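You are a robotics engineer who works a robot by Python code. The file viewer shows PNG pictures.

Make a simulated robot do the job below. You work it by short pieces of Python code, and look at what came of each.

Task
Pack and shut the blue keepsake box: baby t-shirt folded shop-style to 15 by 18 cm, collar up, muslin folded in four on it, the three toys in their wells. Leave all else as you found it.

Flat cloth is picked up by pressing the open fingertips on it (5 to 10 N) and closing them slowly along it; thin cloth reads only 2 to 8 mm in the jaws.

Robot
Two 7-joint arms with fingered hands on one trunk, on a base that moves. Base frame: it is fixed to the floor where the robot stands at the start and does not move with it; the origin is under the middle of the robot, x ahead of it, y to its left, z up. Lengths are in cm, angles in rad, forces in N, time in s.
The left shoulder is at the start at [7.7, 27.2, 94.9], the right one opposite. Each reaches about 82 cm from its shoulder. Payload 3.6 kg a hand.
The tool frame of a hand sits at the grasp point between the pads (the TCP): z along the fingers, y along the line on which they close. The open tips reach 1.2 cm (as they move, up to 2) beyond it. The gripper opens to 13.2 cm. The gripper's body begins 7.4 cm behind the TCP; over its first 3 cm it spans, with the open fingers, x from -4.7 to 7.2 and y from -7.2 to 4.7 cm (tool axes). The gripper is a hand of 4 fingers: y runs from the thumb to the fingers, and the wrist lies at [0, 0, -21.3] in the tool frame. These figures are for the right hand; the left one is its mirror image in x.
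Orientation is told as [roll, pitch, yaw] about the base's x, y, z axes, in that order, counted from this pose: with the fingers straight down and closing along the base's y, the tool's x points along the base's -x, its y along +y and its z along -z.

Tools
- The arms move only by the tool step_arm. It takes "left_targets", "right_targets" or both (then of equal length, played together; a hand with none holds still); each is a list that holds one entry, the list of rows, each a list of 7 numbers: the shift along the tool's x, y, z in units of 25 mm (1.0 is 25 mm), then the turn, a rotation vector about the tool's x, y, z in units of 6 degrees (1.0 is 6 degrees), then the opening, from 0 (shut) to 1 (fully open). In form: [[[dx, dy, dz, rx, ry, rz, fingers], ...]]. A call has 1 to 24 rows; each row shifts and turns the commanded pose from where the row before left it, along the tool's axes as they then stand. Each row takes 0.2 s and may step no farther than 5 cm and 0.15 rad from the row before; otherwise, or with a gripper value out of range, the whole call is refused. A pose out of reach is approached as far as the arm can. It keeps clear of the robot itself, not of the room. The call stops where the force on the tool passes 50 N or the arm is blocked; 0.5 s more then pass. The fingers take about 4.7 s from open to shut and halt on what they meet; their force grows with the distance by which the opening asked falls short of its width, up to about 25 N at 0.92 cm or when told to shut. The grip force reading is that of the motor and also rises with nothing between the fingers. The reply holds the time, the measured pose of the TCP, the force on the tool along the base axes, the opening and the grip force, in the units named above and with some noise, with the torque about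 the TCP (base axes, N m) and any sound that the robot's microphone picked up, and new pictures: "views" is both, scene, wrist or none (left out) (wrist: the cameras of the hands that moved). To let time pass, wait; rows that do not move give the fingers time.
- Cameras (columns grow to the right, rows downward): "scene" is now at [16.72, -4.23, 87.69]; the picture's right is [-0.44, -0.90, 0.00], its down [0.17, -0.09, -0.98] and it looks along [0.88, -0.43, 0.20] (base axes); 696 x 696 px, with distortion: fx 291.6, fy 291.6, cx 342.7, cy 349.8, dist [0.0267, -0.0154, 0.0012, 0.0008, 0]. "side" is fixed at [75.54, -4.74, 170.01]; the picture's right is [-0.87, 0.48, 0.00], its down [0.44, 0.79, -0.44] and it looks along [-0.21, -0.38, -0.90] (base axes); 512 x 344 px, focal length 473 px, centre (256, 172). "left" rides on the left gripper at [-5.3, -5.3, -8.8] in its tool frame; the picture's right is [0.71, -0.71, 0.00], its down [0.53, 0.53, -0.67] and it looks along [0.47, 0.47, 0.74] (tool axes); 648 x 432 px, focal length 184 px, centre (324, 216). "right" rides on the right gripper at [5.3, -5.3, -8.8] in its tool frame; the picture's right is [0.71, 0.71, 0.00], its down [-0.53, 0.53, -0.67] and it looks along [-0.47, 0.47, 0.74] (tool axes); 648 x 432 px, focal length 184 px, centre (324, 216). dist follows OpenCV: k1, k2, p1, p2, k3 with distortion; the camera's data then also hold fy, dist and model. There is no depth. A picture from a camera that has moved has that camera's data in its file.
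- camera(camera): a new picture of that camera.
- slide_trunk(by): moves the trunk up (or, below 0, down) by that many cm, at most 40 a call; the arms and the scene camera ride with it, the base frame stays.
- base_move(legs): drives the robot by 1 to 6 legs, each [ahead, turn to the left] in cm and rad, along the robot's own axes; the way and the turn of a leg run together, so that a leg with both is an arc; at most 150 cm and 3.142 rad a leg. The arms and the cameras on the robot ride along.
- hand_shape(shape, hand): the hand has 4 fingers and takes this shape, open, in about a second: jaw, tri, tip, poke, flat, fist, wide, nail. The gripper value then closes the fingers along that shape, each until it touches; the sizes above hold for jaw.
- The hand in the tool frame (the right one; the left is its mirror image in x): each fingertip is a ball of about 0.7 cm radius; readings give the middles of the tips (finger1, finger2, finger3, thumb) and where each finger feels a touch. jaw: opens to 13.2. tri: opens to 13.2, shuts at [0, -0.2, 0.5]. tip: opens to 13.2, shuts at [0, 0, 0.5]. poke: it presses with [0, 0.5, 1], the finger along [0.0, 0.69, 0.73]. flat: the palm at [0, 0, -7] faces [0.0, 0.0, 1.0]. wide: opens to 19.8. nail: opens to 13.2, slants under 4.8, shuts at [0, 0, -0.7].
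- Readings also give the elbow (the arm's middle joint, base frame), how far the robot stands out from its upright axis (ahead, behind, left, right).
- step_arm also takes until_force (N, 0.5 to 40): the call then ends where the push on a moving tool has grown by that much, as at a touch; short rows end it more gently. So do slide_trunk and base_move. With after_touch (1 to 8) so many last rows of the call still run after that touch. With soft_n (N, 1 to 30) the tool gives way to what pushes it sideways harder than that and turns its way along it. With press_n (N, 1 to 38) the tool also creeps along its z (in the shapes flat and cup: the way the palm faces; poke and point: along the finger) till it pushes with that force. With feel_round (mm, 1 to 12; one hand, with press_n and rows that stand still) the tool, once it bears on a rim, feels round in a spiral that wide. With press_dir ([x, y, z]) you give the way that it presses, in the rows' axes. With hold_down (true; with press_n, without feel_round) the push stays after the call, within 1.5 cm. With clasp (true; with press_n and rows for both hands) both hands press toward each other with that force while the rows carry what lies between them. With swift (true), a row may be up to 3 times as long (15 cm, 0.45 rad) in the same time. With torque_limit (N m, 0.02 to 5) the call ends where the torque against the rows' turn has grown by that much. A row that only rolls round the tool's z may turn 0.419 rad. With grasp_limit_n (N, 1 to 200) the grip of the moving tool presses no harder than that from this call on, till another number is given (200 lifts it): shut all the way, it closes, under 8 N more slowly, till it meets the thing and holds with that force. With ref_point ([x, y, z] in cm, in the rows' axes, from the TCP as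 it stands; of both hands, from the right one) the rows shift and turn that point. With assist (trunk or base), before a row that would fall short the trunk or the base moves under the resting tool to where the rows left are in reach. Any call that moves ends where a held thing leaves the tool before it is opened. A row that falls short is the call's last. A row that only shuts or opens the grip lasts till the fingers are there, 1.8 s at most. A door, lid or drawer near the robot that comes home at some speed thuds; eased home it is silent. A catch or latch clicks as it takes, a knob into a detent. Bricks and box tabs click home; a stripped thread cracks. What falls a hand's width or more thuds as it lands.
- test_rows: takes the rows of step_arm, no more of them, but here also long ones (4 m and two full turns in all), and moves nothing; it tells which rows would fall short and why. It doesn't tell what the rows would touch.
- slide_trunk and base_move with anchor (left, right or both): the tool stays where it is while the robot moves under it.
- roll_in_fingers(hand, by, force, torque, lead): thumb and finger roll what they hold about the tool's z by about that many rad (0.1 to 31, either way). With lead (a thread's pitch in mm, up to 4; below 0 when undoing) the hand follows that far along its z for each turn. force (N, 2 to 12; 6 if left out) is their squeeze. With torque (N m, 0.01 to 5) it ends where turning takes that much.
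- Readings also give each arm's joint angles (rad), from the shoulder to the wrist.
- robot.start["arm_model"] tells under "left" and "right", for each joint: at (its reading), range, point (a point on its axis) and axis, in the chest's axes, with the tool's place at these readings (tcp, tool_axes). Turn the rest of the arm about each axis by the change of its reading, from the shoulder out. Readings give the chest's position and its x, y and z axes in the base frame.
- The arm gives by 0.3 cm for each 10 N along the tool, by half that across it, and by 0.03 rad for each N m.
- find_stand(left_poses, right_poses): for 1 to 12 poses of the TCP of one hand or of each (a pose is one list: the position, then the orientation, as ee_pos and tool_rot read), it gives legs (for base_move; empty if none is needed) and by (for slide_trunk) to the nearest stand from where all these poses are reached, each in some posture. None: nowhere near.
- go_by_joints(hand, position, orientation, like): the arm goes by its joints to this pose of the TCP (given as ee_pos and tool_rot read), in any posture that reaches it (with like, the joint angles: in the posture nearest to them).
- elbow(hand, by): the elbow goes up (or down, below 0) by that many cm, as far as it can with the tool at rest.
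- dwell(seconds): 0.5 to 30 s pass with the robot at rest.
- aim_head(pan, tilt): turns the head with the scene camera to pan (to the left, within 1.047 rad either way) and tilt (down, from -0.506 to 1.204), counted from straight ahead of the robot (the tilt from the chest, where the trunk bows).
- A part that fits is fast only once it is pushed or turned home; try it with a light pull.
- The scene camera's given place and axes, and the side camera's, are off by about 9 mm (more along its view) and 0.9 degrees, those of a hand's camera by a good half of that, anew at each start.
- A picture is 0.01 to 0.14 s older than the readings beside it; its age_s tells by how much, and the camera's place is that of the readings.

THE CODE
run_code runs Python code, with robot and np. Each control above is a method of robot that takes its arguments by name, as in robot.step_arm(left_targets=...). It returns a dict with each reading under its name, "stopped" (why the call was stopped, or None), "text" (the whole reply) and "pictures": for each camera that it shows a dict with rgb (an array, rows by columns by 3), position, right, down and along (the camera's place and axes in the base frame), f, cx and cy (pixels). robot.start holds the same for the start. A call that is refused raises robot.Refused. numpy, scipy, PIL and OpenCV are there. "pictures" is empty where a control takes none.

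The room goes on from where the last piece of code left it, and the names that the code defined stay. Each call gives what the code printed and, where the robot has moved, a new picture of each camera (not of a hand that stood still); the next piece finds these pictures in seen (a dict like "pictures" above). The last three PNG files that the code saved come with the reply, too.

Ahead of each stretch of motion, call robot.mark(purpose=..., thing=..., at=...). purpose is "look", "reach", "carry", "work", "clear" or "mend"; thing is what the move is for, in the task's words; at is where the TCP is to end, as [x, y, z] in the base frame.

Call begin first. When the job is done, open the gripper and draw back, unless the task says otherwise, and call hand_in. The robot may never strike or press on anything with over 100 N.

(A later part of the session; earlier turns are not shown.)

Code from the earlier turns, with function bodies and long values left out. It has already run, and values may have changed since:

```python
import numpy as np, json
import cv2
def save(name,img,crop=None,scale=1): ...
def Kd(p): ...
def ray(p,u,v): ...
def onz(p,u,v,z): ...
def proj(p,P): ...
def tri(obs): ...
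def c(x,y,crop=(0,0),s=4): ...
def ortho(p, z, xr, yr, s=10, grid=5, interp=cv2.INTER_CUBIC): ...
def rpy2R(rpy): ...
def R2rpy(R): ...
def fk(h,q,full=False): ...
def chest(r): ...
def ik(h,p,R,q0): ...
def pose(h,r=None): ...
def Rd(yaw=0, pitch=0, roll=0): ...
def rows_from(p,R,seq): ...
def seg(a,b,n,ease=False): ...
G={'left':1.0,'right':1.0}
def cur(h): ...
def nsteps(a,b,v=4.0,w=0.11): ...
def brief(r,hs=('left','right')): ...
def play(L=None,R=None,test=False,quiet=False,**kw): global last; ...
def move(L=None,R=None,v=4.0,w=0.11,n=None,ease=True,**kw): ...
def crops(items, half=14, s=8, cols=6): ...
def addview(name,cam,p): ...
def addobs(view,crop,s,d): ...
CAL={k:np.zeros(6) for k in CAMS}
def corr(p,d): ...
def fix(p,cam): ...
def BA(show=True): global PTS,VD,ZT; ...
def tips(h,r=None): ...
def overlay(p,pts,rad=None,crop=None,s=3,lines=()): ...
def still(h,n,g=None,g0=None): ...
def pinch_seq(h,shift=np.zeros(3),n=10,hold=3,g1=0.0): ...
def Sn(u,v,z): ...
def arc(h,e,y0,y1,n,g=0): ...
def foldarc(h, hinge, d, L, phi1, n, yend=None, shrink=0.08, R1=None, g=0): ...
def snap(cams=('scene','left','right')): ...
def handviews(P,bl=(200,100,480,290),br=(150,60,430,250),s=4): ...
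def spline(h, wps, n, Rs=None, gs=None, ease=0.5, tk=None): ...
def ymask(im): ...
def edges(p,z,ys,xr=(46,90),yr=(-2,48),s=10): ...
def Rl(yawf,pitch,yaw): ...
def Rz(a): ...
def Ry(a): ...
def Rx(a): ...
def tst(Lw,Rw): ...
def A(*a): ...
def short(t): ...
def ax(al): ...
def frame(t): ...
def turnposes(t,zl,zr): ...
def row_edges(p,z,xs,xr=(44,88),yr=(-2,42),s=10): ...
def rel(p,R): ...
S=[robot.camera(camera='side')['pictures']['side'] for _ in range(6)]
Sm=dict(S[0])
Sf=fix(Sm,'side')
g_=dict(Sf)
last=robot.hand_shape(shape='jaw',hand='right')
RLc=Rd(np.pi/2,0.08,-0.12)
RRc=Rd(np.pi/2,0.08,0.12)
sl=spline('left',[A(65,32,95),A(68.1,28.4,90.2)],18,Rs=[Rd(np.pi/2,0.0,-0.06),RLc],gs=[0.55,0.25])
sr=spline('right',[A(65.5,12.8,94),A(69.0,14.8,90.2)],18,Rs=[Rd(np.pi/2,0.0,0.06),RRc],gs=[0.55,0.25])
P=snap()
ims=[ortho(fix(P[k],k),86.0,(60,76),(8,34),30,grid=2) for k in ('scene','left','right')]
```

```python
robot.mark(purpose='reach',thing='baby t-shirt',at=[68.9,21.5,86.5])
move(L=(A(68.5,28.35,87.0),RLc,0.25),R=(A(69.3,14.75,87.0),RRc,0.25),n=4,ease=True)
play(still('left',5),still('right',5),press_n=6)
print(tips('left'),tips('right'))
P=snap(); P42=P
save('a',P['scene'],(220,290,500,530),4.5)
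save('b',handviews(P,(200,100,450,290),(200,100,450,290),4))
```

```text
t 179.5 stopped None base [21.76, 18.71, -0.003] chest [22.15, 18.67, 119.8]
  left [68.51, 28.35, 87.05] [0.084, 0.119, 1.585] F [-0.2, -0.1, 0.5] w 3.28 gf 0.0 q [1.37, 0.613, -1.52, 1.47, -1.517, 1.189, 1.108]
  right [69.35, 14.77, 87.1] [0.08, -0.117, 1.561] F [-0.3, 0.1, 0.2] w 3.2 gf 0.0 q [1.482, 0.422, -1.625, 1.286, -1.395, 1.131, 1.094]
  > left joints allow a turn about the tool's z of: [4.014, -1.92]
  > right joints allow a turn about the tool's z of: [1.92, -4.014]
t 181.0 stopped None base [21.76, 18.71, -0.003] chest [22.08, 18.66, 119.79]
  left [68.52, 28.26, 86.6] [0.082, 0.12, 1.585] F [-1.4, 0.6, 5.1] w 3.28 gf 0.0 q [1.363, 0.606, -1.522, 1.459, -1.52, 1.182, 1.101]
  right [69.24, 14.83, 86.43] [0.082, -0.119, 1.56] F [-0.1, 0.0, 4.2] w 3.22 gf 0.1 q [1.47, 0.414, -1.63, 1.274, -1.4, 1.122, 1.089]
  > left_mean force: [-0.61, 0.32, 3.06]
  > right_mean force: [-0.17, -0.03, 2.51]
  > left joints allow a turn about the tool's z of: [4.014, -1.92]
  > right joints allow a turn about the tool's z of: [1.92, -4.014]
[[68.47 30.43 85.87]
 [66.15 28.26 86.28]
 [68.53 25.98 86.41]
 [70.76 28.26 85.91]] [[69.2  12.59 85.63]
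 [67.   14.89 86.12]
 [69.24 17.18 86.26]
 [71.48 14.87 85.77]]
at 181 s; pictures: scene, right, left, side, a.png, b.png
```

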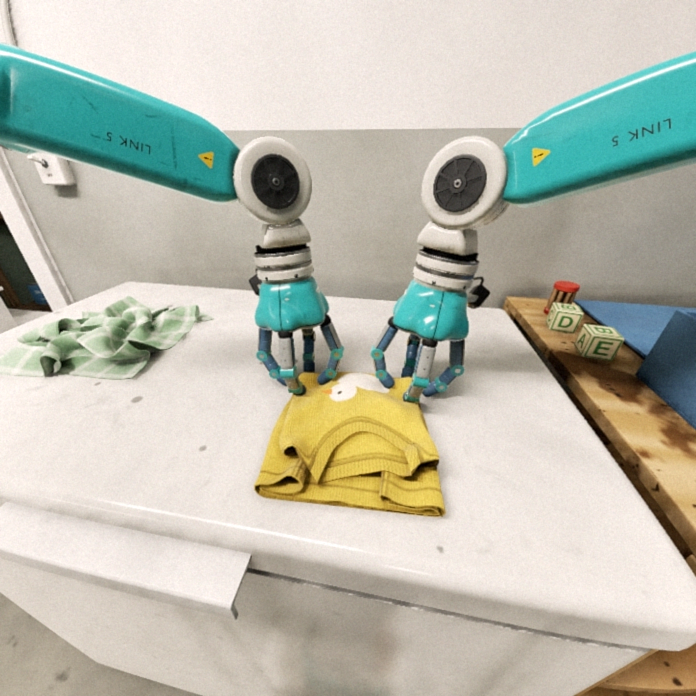

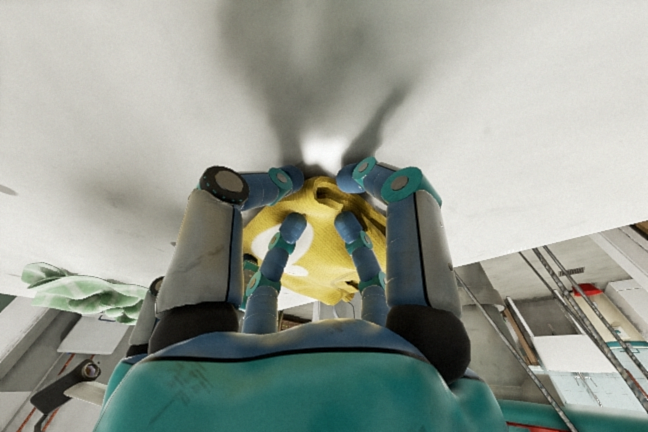

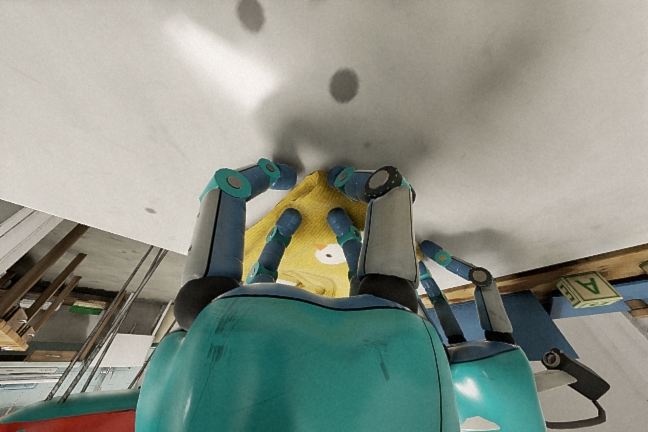

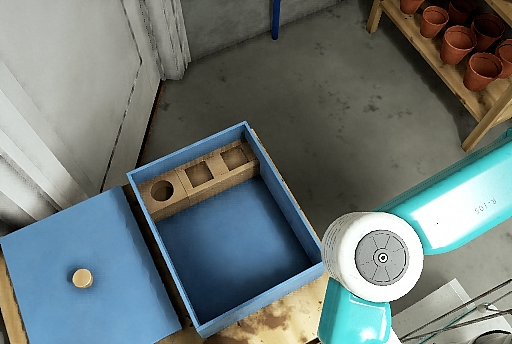

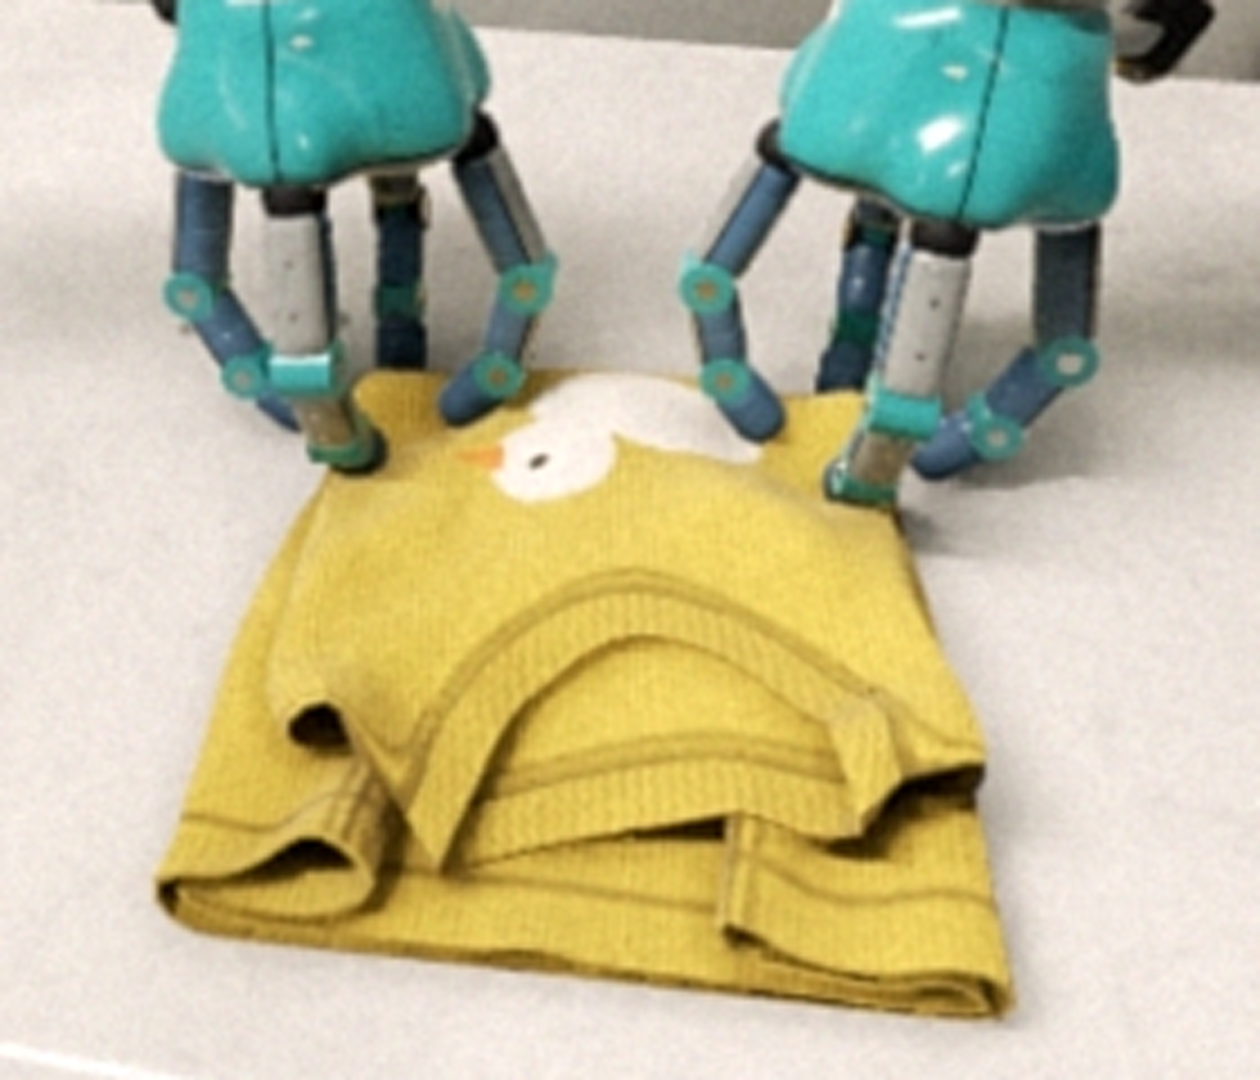

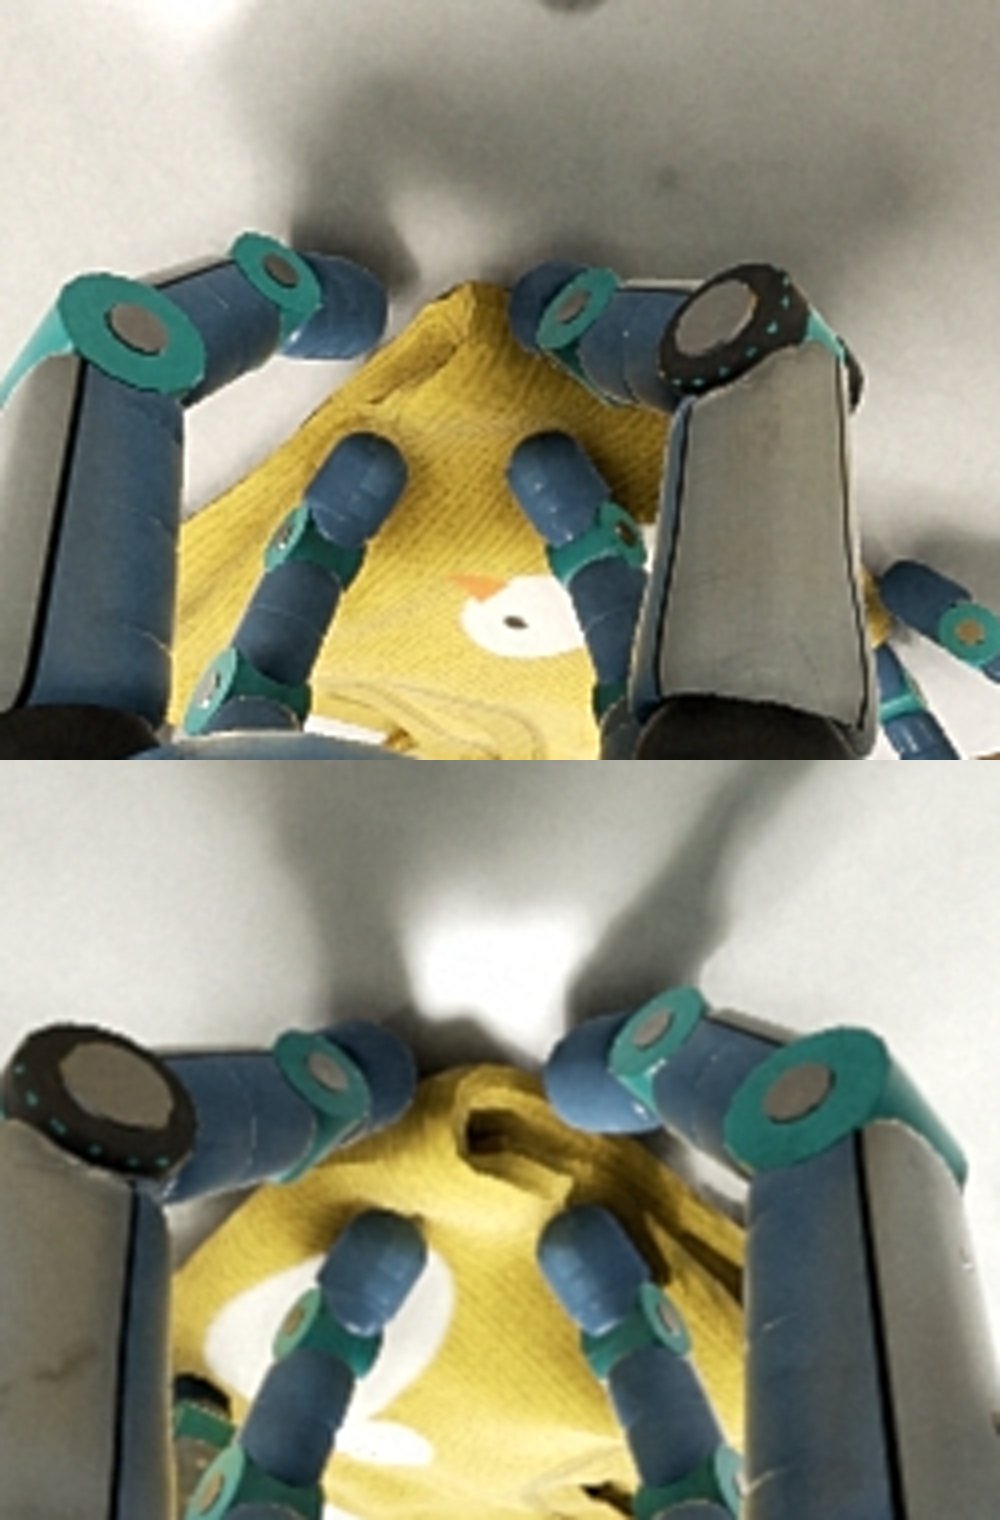

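```python
robot.mark(purpose='work',thing='baby t-shirt',at=[68.7,21.5,86.5])
play(pinch_seq('left',A(-0.2,-0.6,0),n=9),pinch_seq('right',A(-0.2,0.6,0),n=9),press_n=6,grasp_limit_n=15)
print(last['left_fingertips'],last['right_fingertips'])
P=snap(); P43=P
save('a',P['scene'],(220,290,500,530),4.5)
save('b',handviews(P,(200,100,450,290),(200,100,450,290),4))
```

```text
t 184.6 stopped None base [21.76, 18.71, -0.003] chest [22.08, 18.66, 119.79]
  left [68.37, 27.64, 86.44] [0.08, 0.124, 1.585] F [-0.1, 1.4, 7.0] w 1.7 gf 15.2 q [1.363, 0.59, -1.522, 1.454, -1.525, 1.178, 1.114]
  right [69.12, 15.48, 86.11] [0.079, -0.12, 1.559] F [0.3, -1.3, 5.6] w 1.98 gf 15.1 q [1.468, 0.394, -1.632, 1.262, -1.407, 1.117, 1.1]
  > left_mean force: [0.15, 1.26, 6.36]
  > right_mean force: [0.22, -1.26, 5.56]
  > left joints allow a turn about the tool's z of: [4.014, -1.92]
  > right joints allow a turn about the tool's z of: [1.92, -4.014]
[[-0.66, -0.07, 0.11], [0.0, 0.68, 0.14], [0.97, -0.05, 0.22], [-0.07, -1.19, 0.25]] [[0.71, 0.0, 0.13], [0.02, 0.84, 0.03], [-1.14, 0.0, 0.17], [0.02, -1.13, 0.27]]
at 185 s; pictures: scene, right, left, side, a.png, b.png
```

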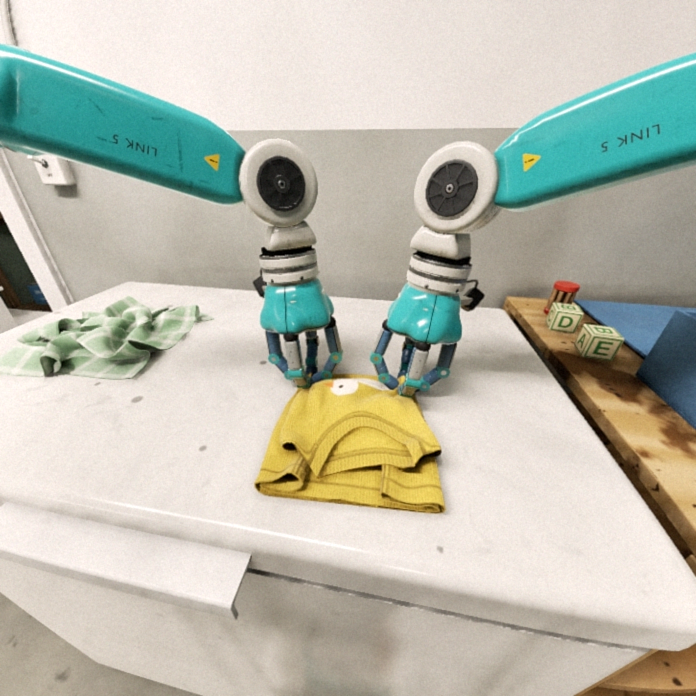

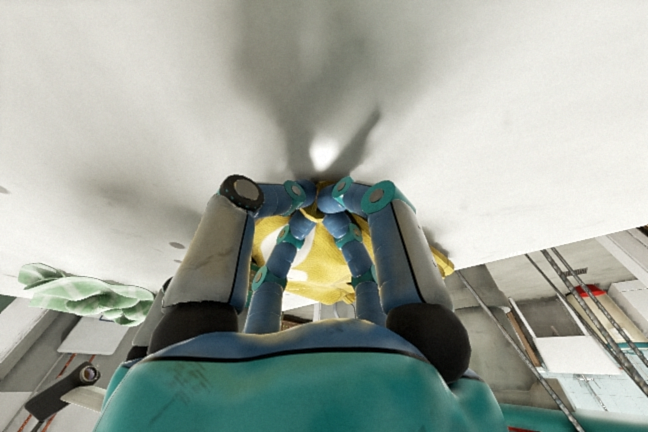

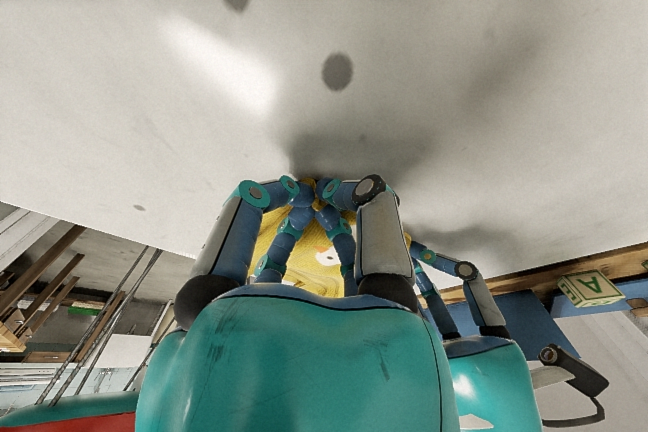

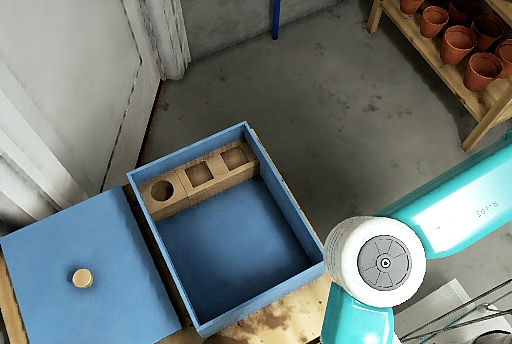

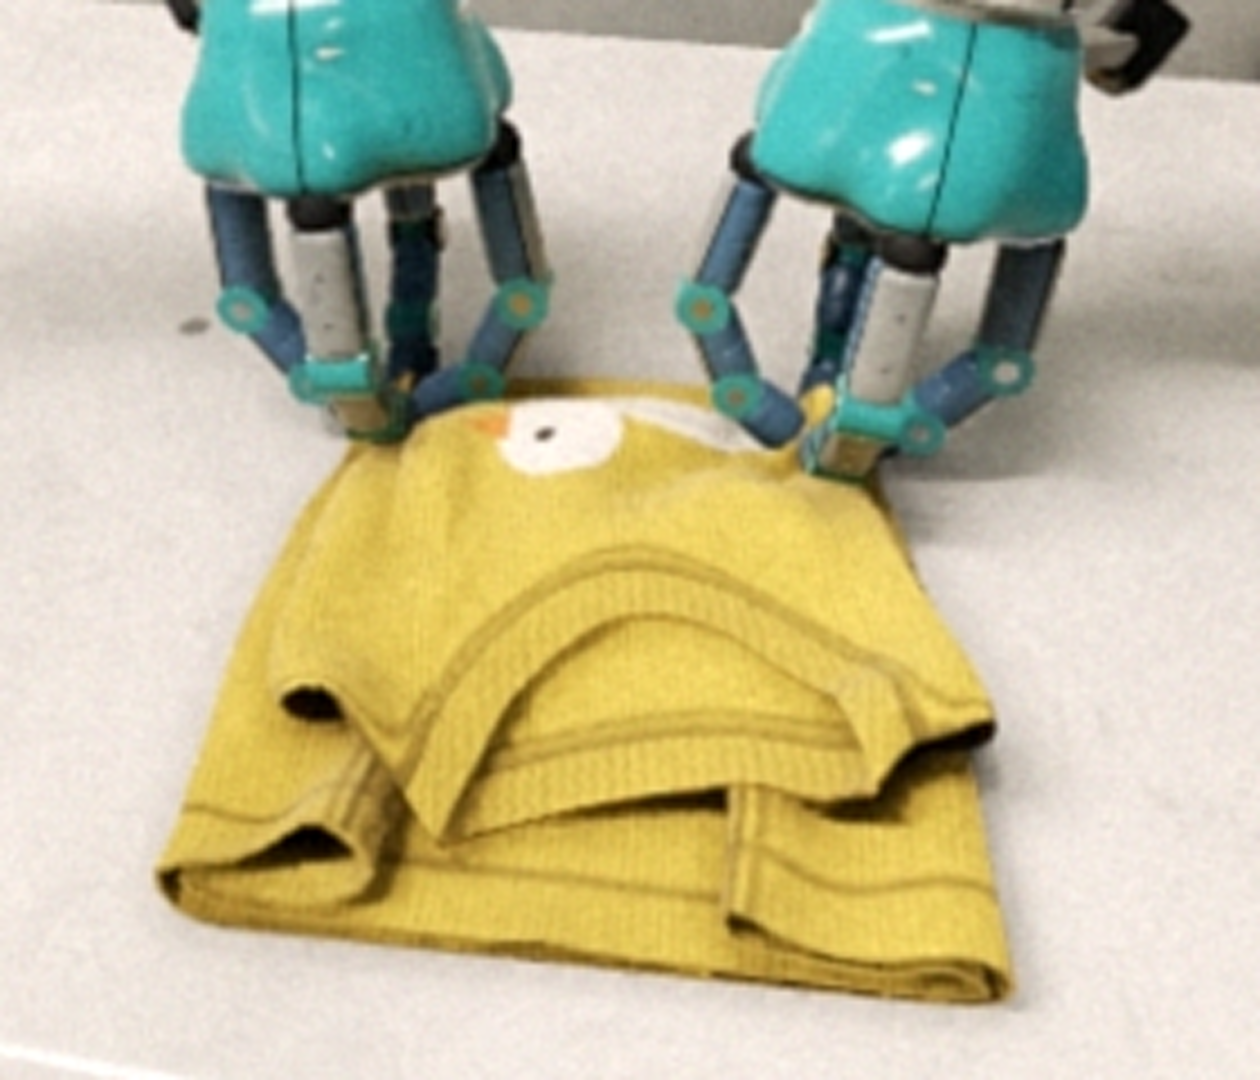

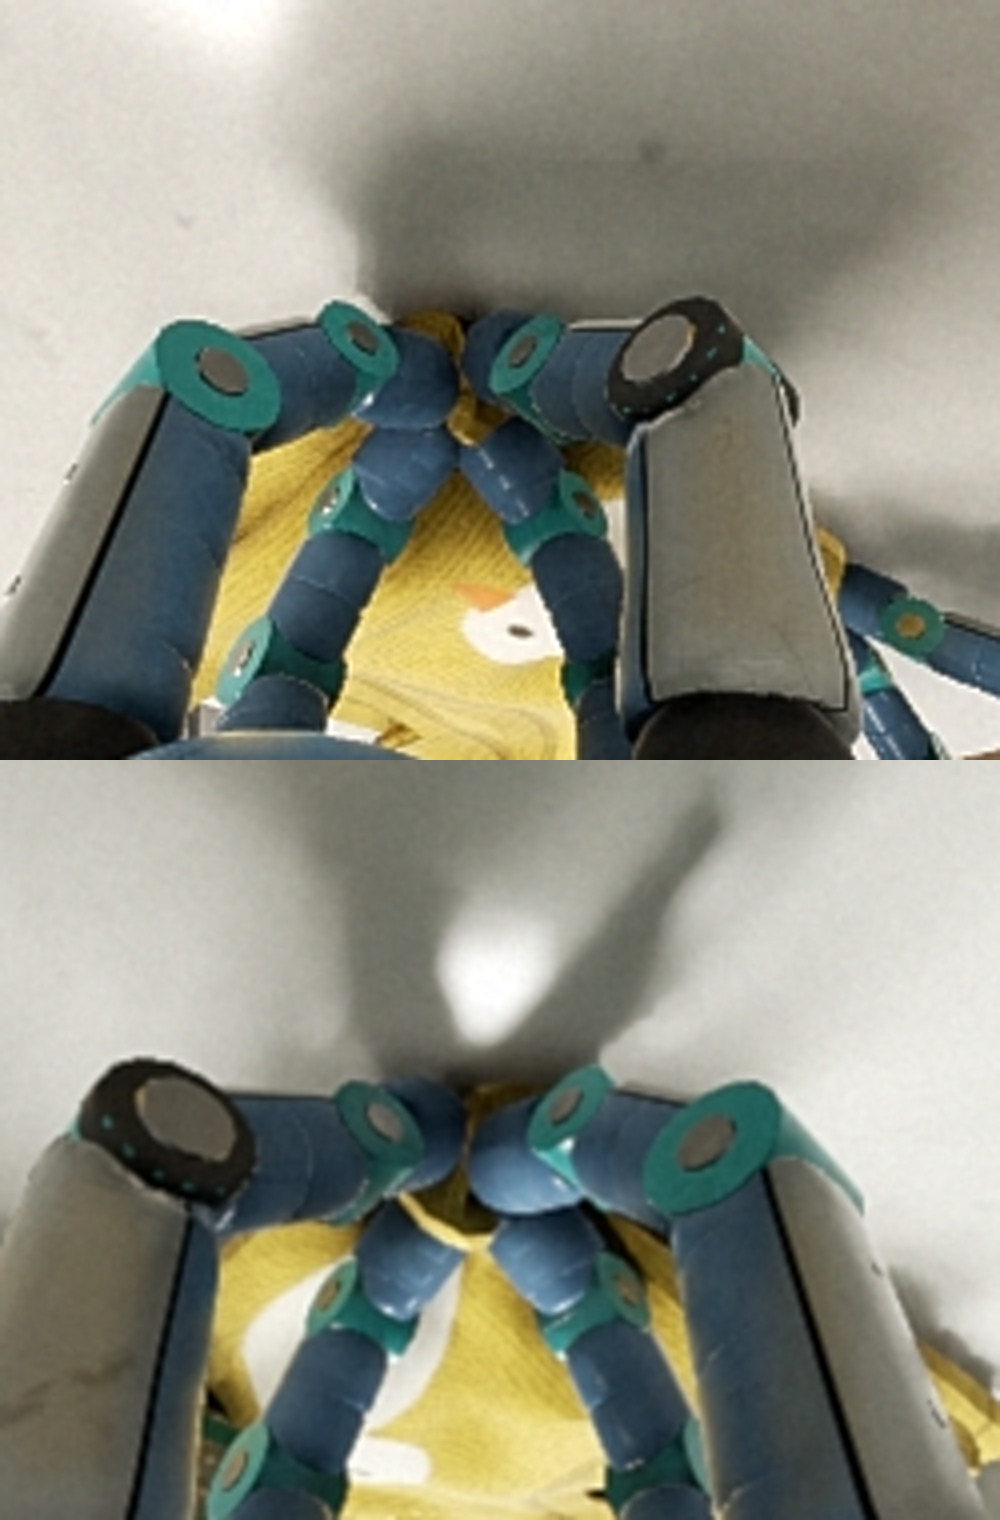

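```python
robot.mark(purpose='carry',thing='baby t-shirt',at=[67.5,21.5,91.5])
move(L=(A(67.6,27.8,91.6),Rd(np.pi/2,0.05,-0.1),0),R=(A(68.0,15.3,91.5),Rd(np.pi/2,0.05,0.1),0),n=6)
print(last['left_fingertips'],last['right_fingertips'])
P=snap(); P44=P
save('a',P['scene'],(220,270,500,530),4.5)
save('b',handviews(P,(200,100,450,290),(200,100,450,290),4))
```

```text
t 186.3 stopped None base [21.76, 18.71, -0.003] chest [22.16, 18.67, 119.8]
  left [67.57, 27.81, 91.37] [0.051, 0.101, 1.576] F [-0.1, -0.6, -0.5] w 1.66 gf 14.5 q [1.445, 0.658, -1.497, 1.59, -1.515, 1.237, 1.201]
  right [67.9, 15.35, 91.18] [0.054, -0.106, 1.56] F [-0.1, 0.6, -0.7] w 1.98 gf 15.1 q [1.56, 0.475, -1.609, 1.426, -1.4, 1.159, 1.206]
  > left joints allow a turn about the tool's z of: [4.189, -1.745]
  > right joints allow a turn about the tool's z of: [2.269, -4.189]
[[-0.66, -0.07, 0.11], [0.02, 0.57, 0.11], [0.93, -0.02, 0.21], [-0.07, -1.19, 0.25]] [[0.67, -0.09, 0.12], [0.02, 0.84, 0.03], [-1.14, 0.0, 0.17], [0.02, -1.13, 0.27]]
at 186 s; pictures: scene, right, left, side, a.png, b.png
```

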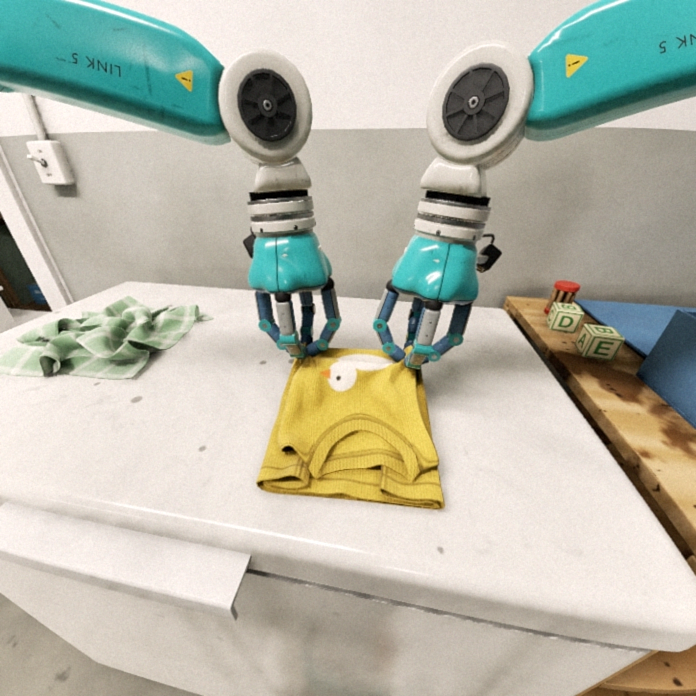

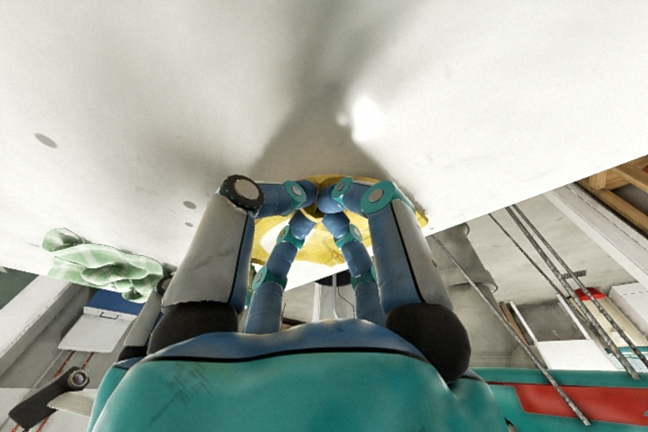

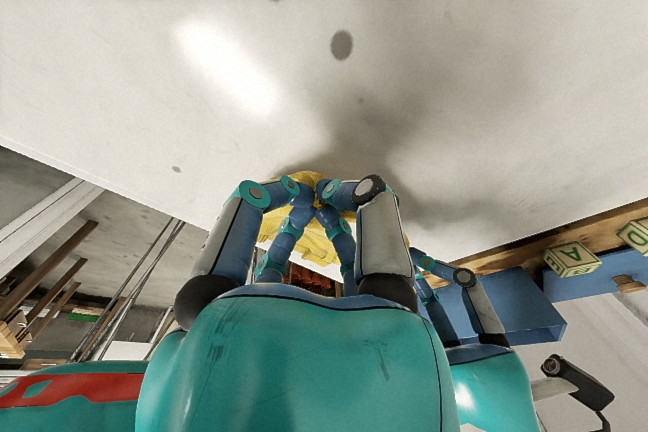

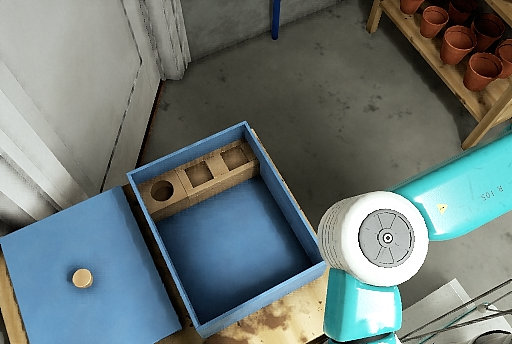

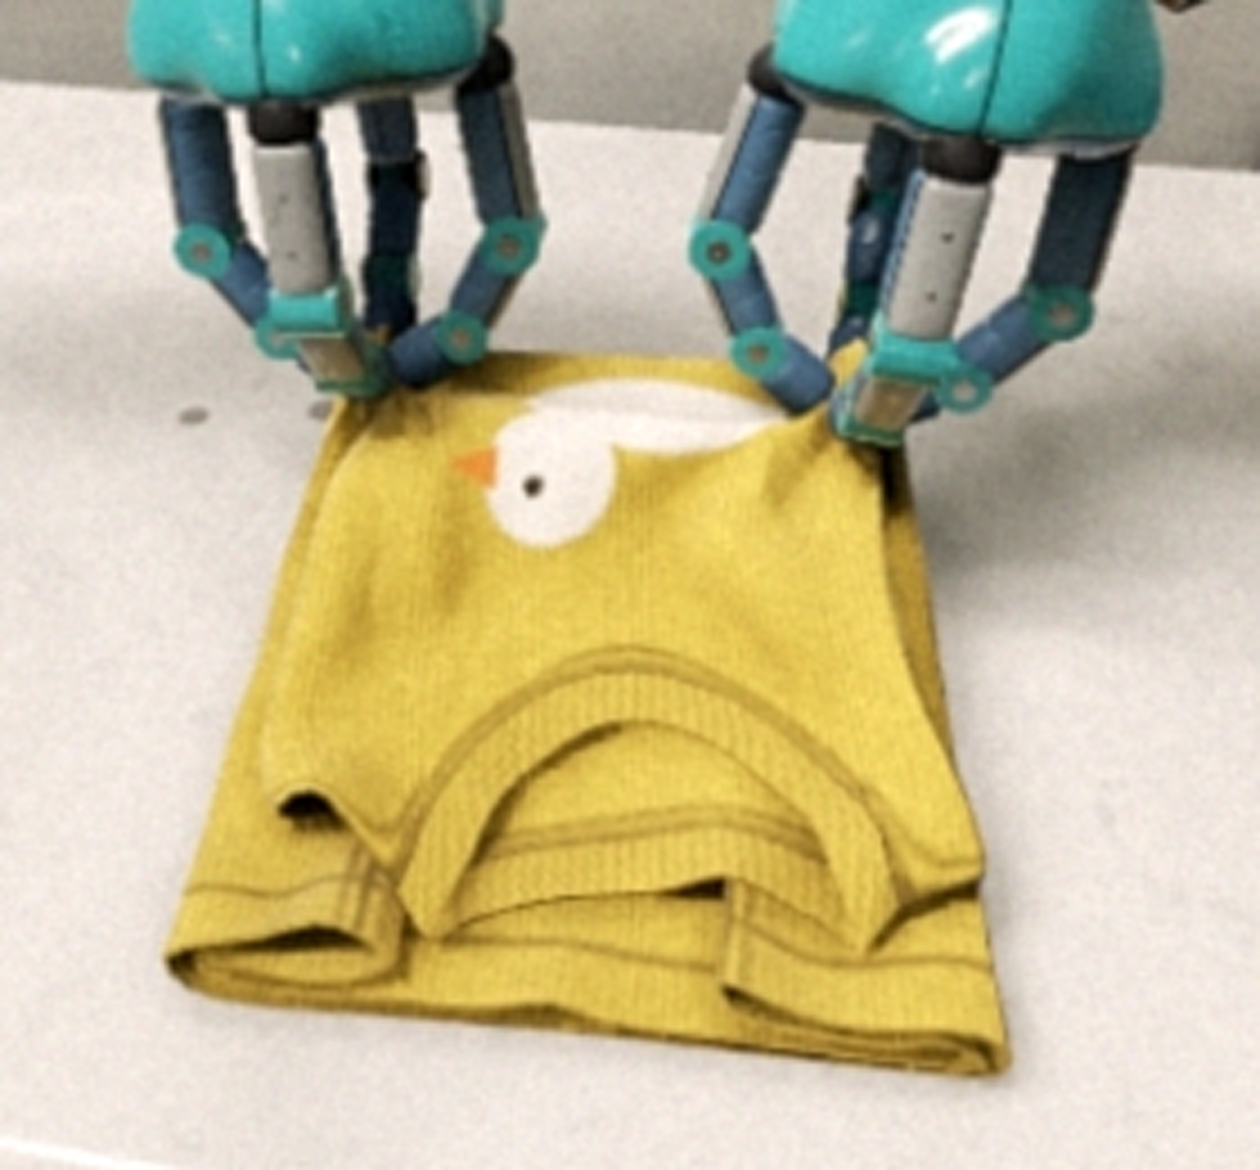

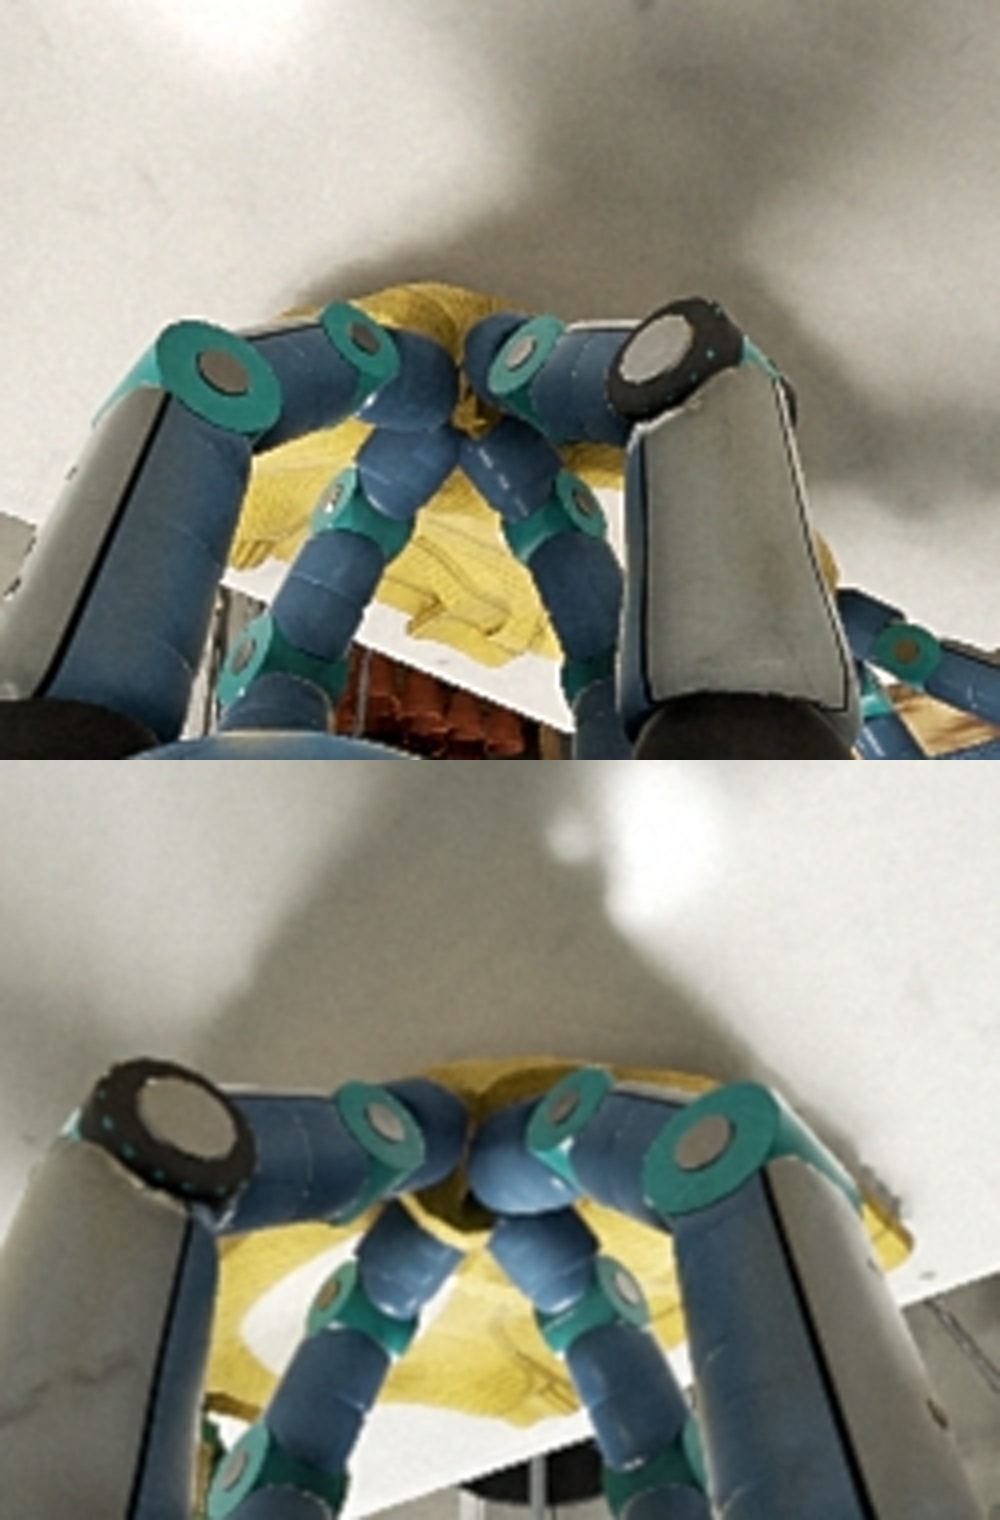

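```python
robot.mark(purpose='carry',thing='baby t-shirt',at=[61,19,114])
RLh=Rd(np.pi/2,-0.05,-0.05); RRh=Rd(np.pi/2,-0.05,0.05)
sl=spline('left',[A(65,27.6,97),A(62.5,27.3,103),A(61,25.25,114)],16,Rs=[Rd(np.pi/2,0.02,-0.08),Rd(np.pi/2,0,-0.06),RLh])
sr=spline('right',[A(65.2,15.1,97),A(62.6,14.8,103),A(61,12.75,114)],16,Rs=[Rd(np.pi/2,0.02,0.08),Rd(np.pi/2,0,0.06),RRh])
t=play(sl,sr,test=True)
if 'every row is in reach' in t['text']:
    play(sl,sr)
    P=snap(); P45=P
    save('a',P['scene'],(200,100,560,460),3)
```

```text
every row is in reach
left fingertips at the last pose, as now bent (base frame): [[60.9, 25.8, 113.8], [60.3, 25.1, 113.8], [60.9, 24.2, 113.8], [62.1, 25.1, 113.7]]
right fingertips at the last pose, as now bent (base frame): [[60.9, 12.2, 113.9], [60.0, 12.8, 113.9], [60.9, 13.9, 113.9], [62.1, 12.9, 113.8]]
t 190.0 stopped None base [21.76, 18.71, -0.003] chest [22.13, 18.68, 119.8]
  left [60.95, 25.16, 113.99] [-0.05, 0.047, 1.565] F [-0.1, -0.7, -0.7] w 1.64 gf 14.5 q [1.838, 0.766, -1.271, 1.831, -1.243, 1.55, 1.468]
  right [60.96, 12.88, 114.07] [-0.052, -0.049, 1.578] F [0.2, 0.7, -0.6] w 1.96 gf 15.3 q [1.941, 0.756, -1.395, 1.806, -1.176, 1.454, 1.428]
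  > left joints allow a turn about the tool's z of: [4.538, -2.443]
  > right joints allow a turn about the tool's z of: [2.443, -4.538]
at 190 s; pictures: scene, right, left, side, a.png
```

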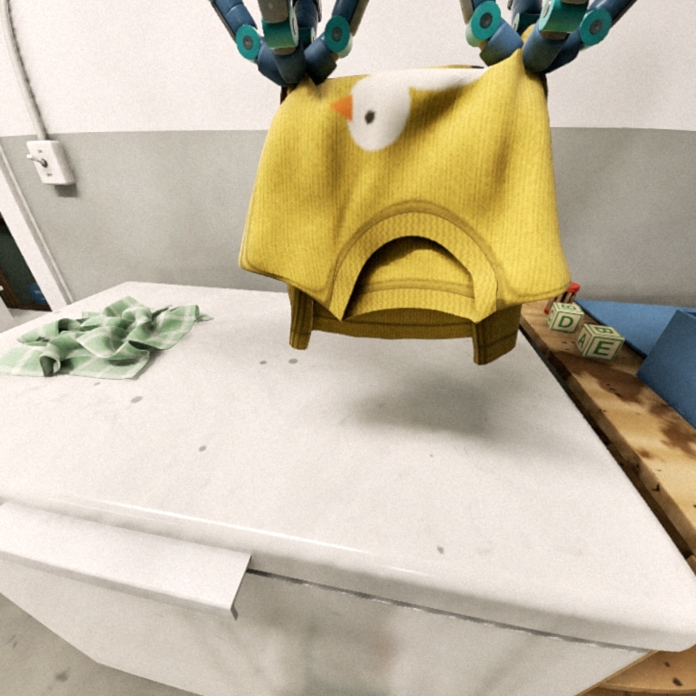

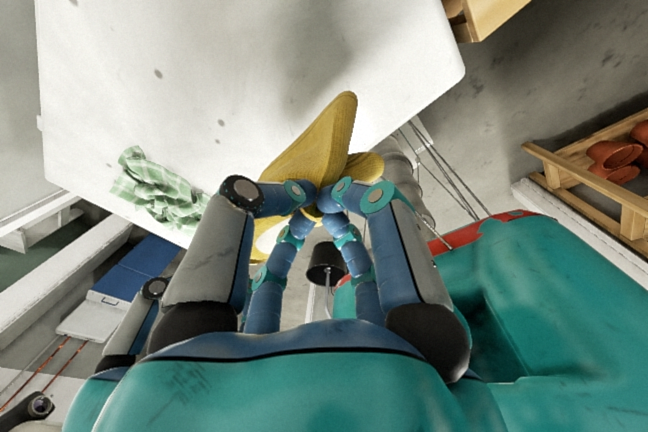

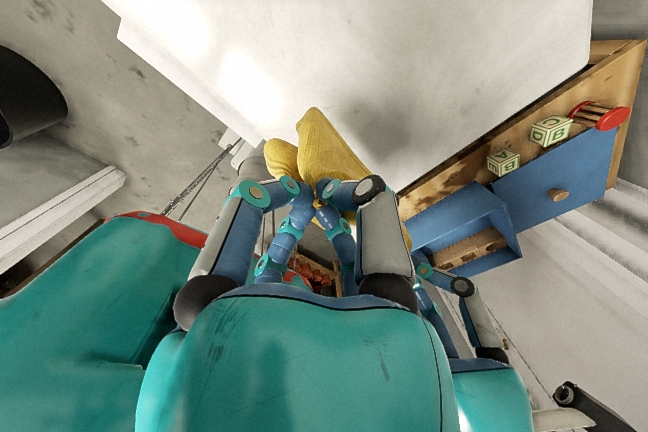

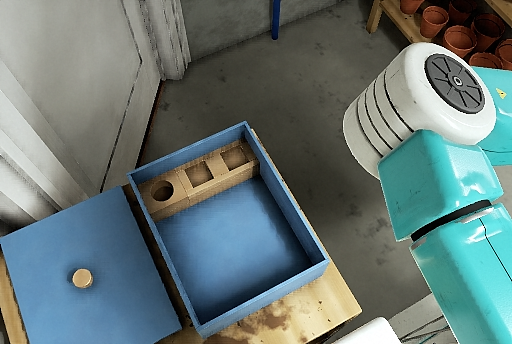

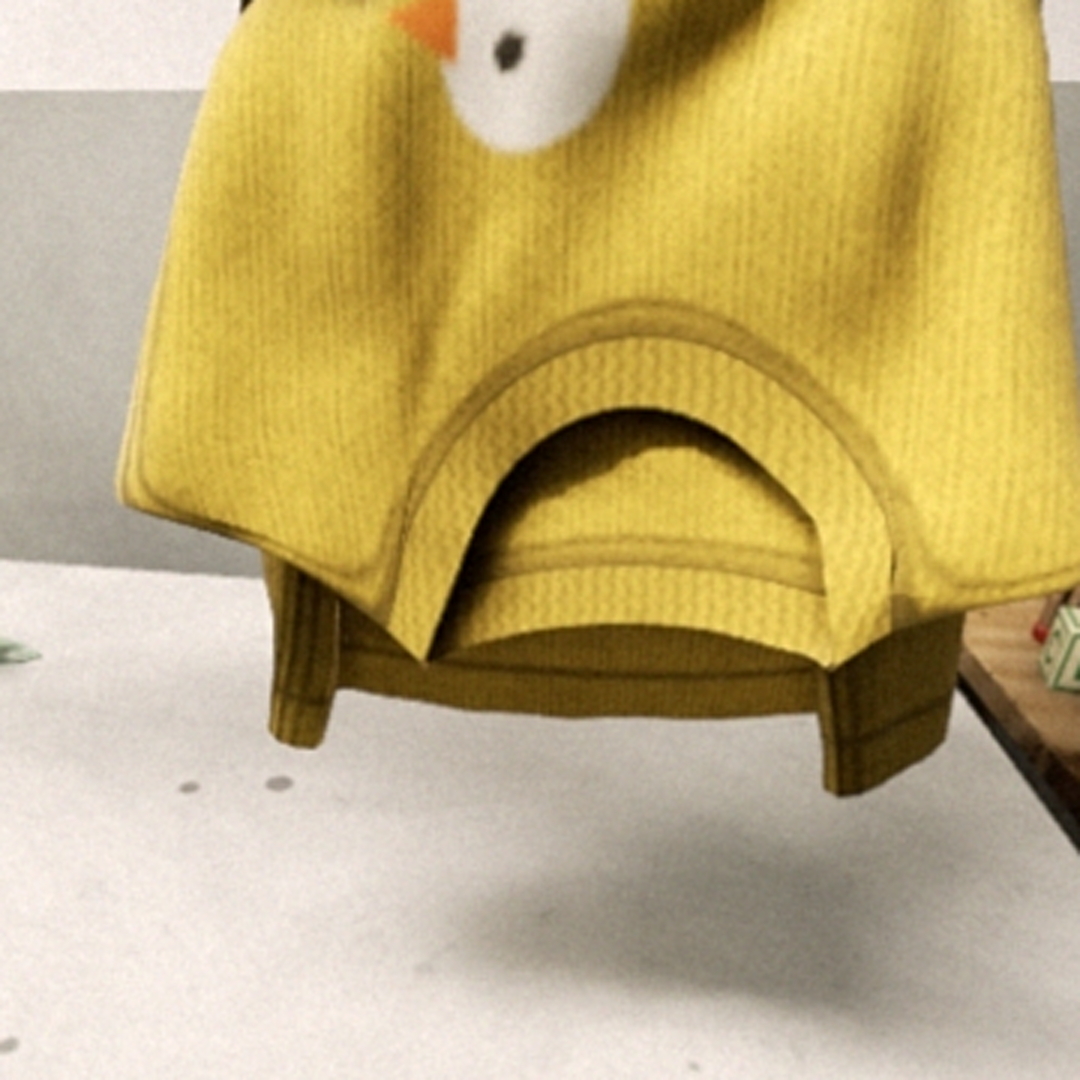

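```python
F={k:fix(P[k],k) for k in P}
save('a',P['right'],(230,70,420,270),5); save('b',P['left'],(230,80,430,270),5)
print('hem R',tri([(F['scene'],517,345),(F['right'],349,92)]))
print('hem L',tri([(F['scene'],291,330),(F['left'],312,108)]))
print('sh R',tri([(F['scene'],571,285),(F['right'],383,162)]))
print('sh L',tri([(F['scene'],240,265),(F['left'],266,143)]))
print(last['text'])
```

```text
hem R (array([61.84,  8.61, 97.02]), [0.4, 0.4])
hem L (array([62.51, 26.79, 96.47]), [0.49, 0.49])
sh R (array([ 55.5 ,   9.88, 104.  ]), [0.02, 0.02])
sh L (array([ 57.79,  28.73, 103.49]), [0.0, 0.0])
t: 190.0
left_ee_pos: [60.95, 25.16, 113.99]
left_tool_rot: [-0.05, 0.047, 1.565]
left_wrist_force: [-0.1, -0.7, -0.7]
left_moment: [0.0, 0.0, -0.01]
left_width: 1.64
left_finger_force: 14.5
left_shape: jaw
left_fingertips: [[-0.66, -0.07, 0.11], [0.02, 0.57, 0.11], [0.93, -0.02, 0.21], [-0.07, -1.19, 0.25]]
left_joint angles: [1.838, 0.766, -1.271, 1.831, -1.243, 1.55, 1.468]
left_elbow: [54.2, 54.49, 133.5]
right_ee_pos: [60.96, 12.88, 114.07]
right_tool_rot: [-0.052, -0.049, 1.578]
right_wrist_force: [0.2, 0.7, -0.6]
right_moment: [0.0, 0.0, 0.0]
right_width: 1.96
right_finger_force: 15.3
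right_shape: jaw
right_fingertips: [[0.67, -0.09, 0.12], [0.02, 0.84, 0.03], [-1.14, 0.0, 0.17], [0.02, -1.13, 0.27]]
right_joint angles: [1.941, 0.756, -1.395, 1.806, -1.176, 1.454, 1.428]
right_elbow: [53.1, -16.29, 136.01]
left joints allow a turn about the tool's z of: [4.538, -2.443]
right joints allow a turn about the tool's z of: [2.443, -4.538]
trunk travel left (down, up): [-47.5, 20.1]
robot x, y, heading: [21.76, 18.71, -0.003]
stands out: [46.0, 25.0, 41.0, 40.0]
chest position: [22.13, 18.68, 119.8]
chest axes: [[0.9999, -0.0052, -0.0157], [0.0052, 1.0, -0.0001], [0.0157, 0.0, 0.9999]]
head pan, tilt: [0.152, 0.55]
at 190 s; pictures: a.png, b.png
```

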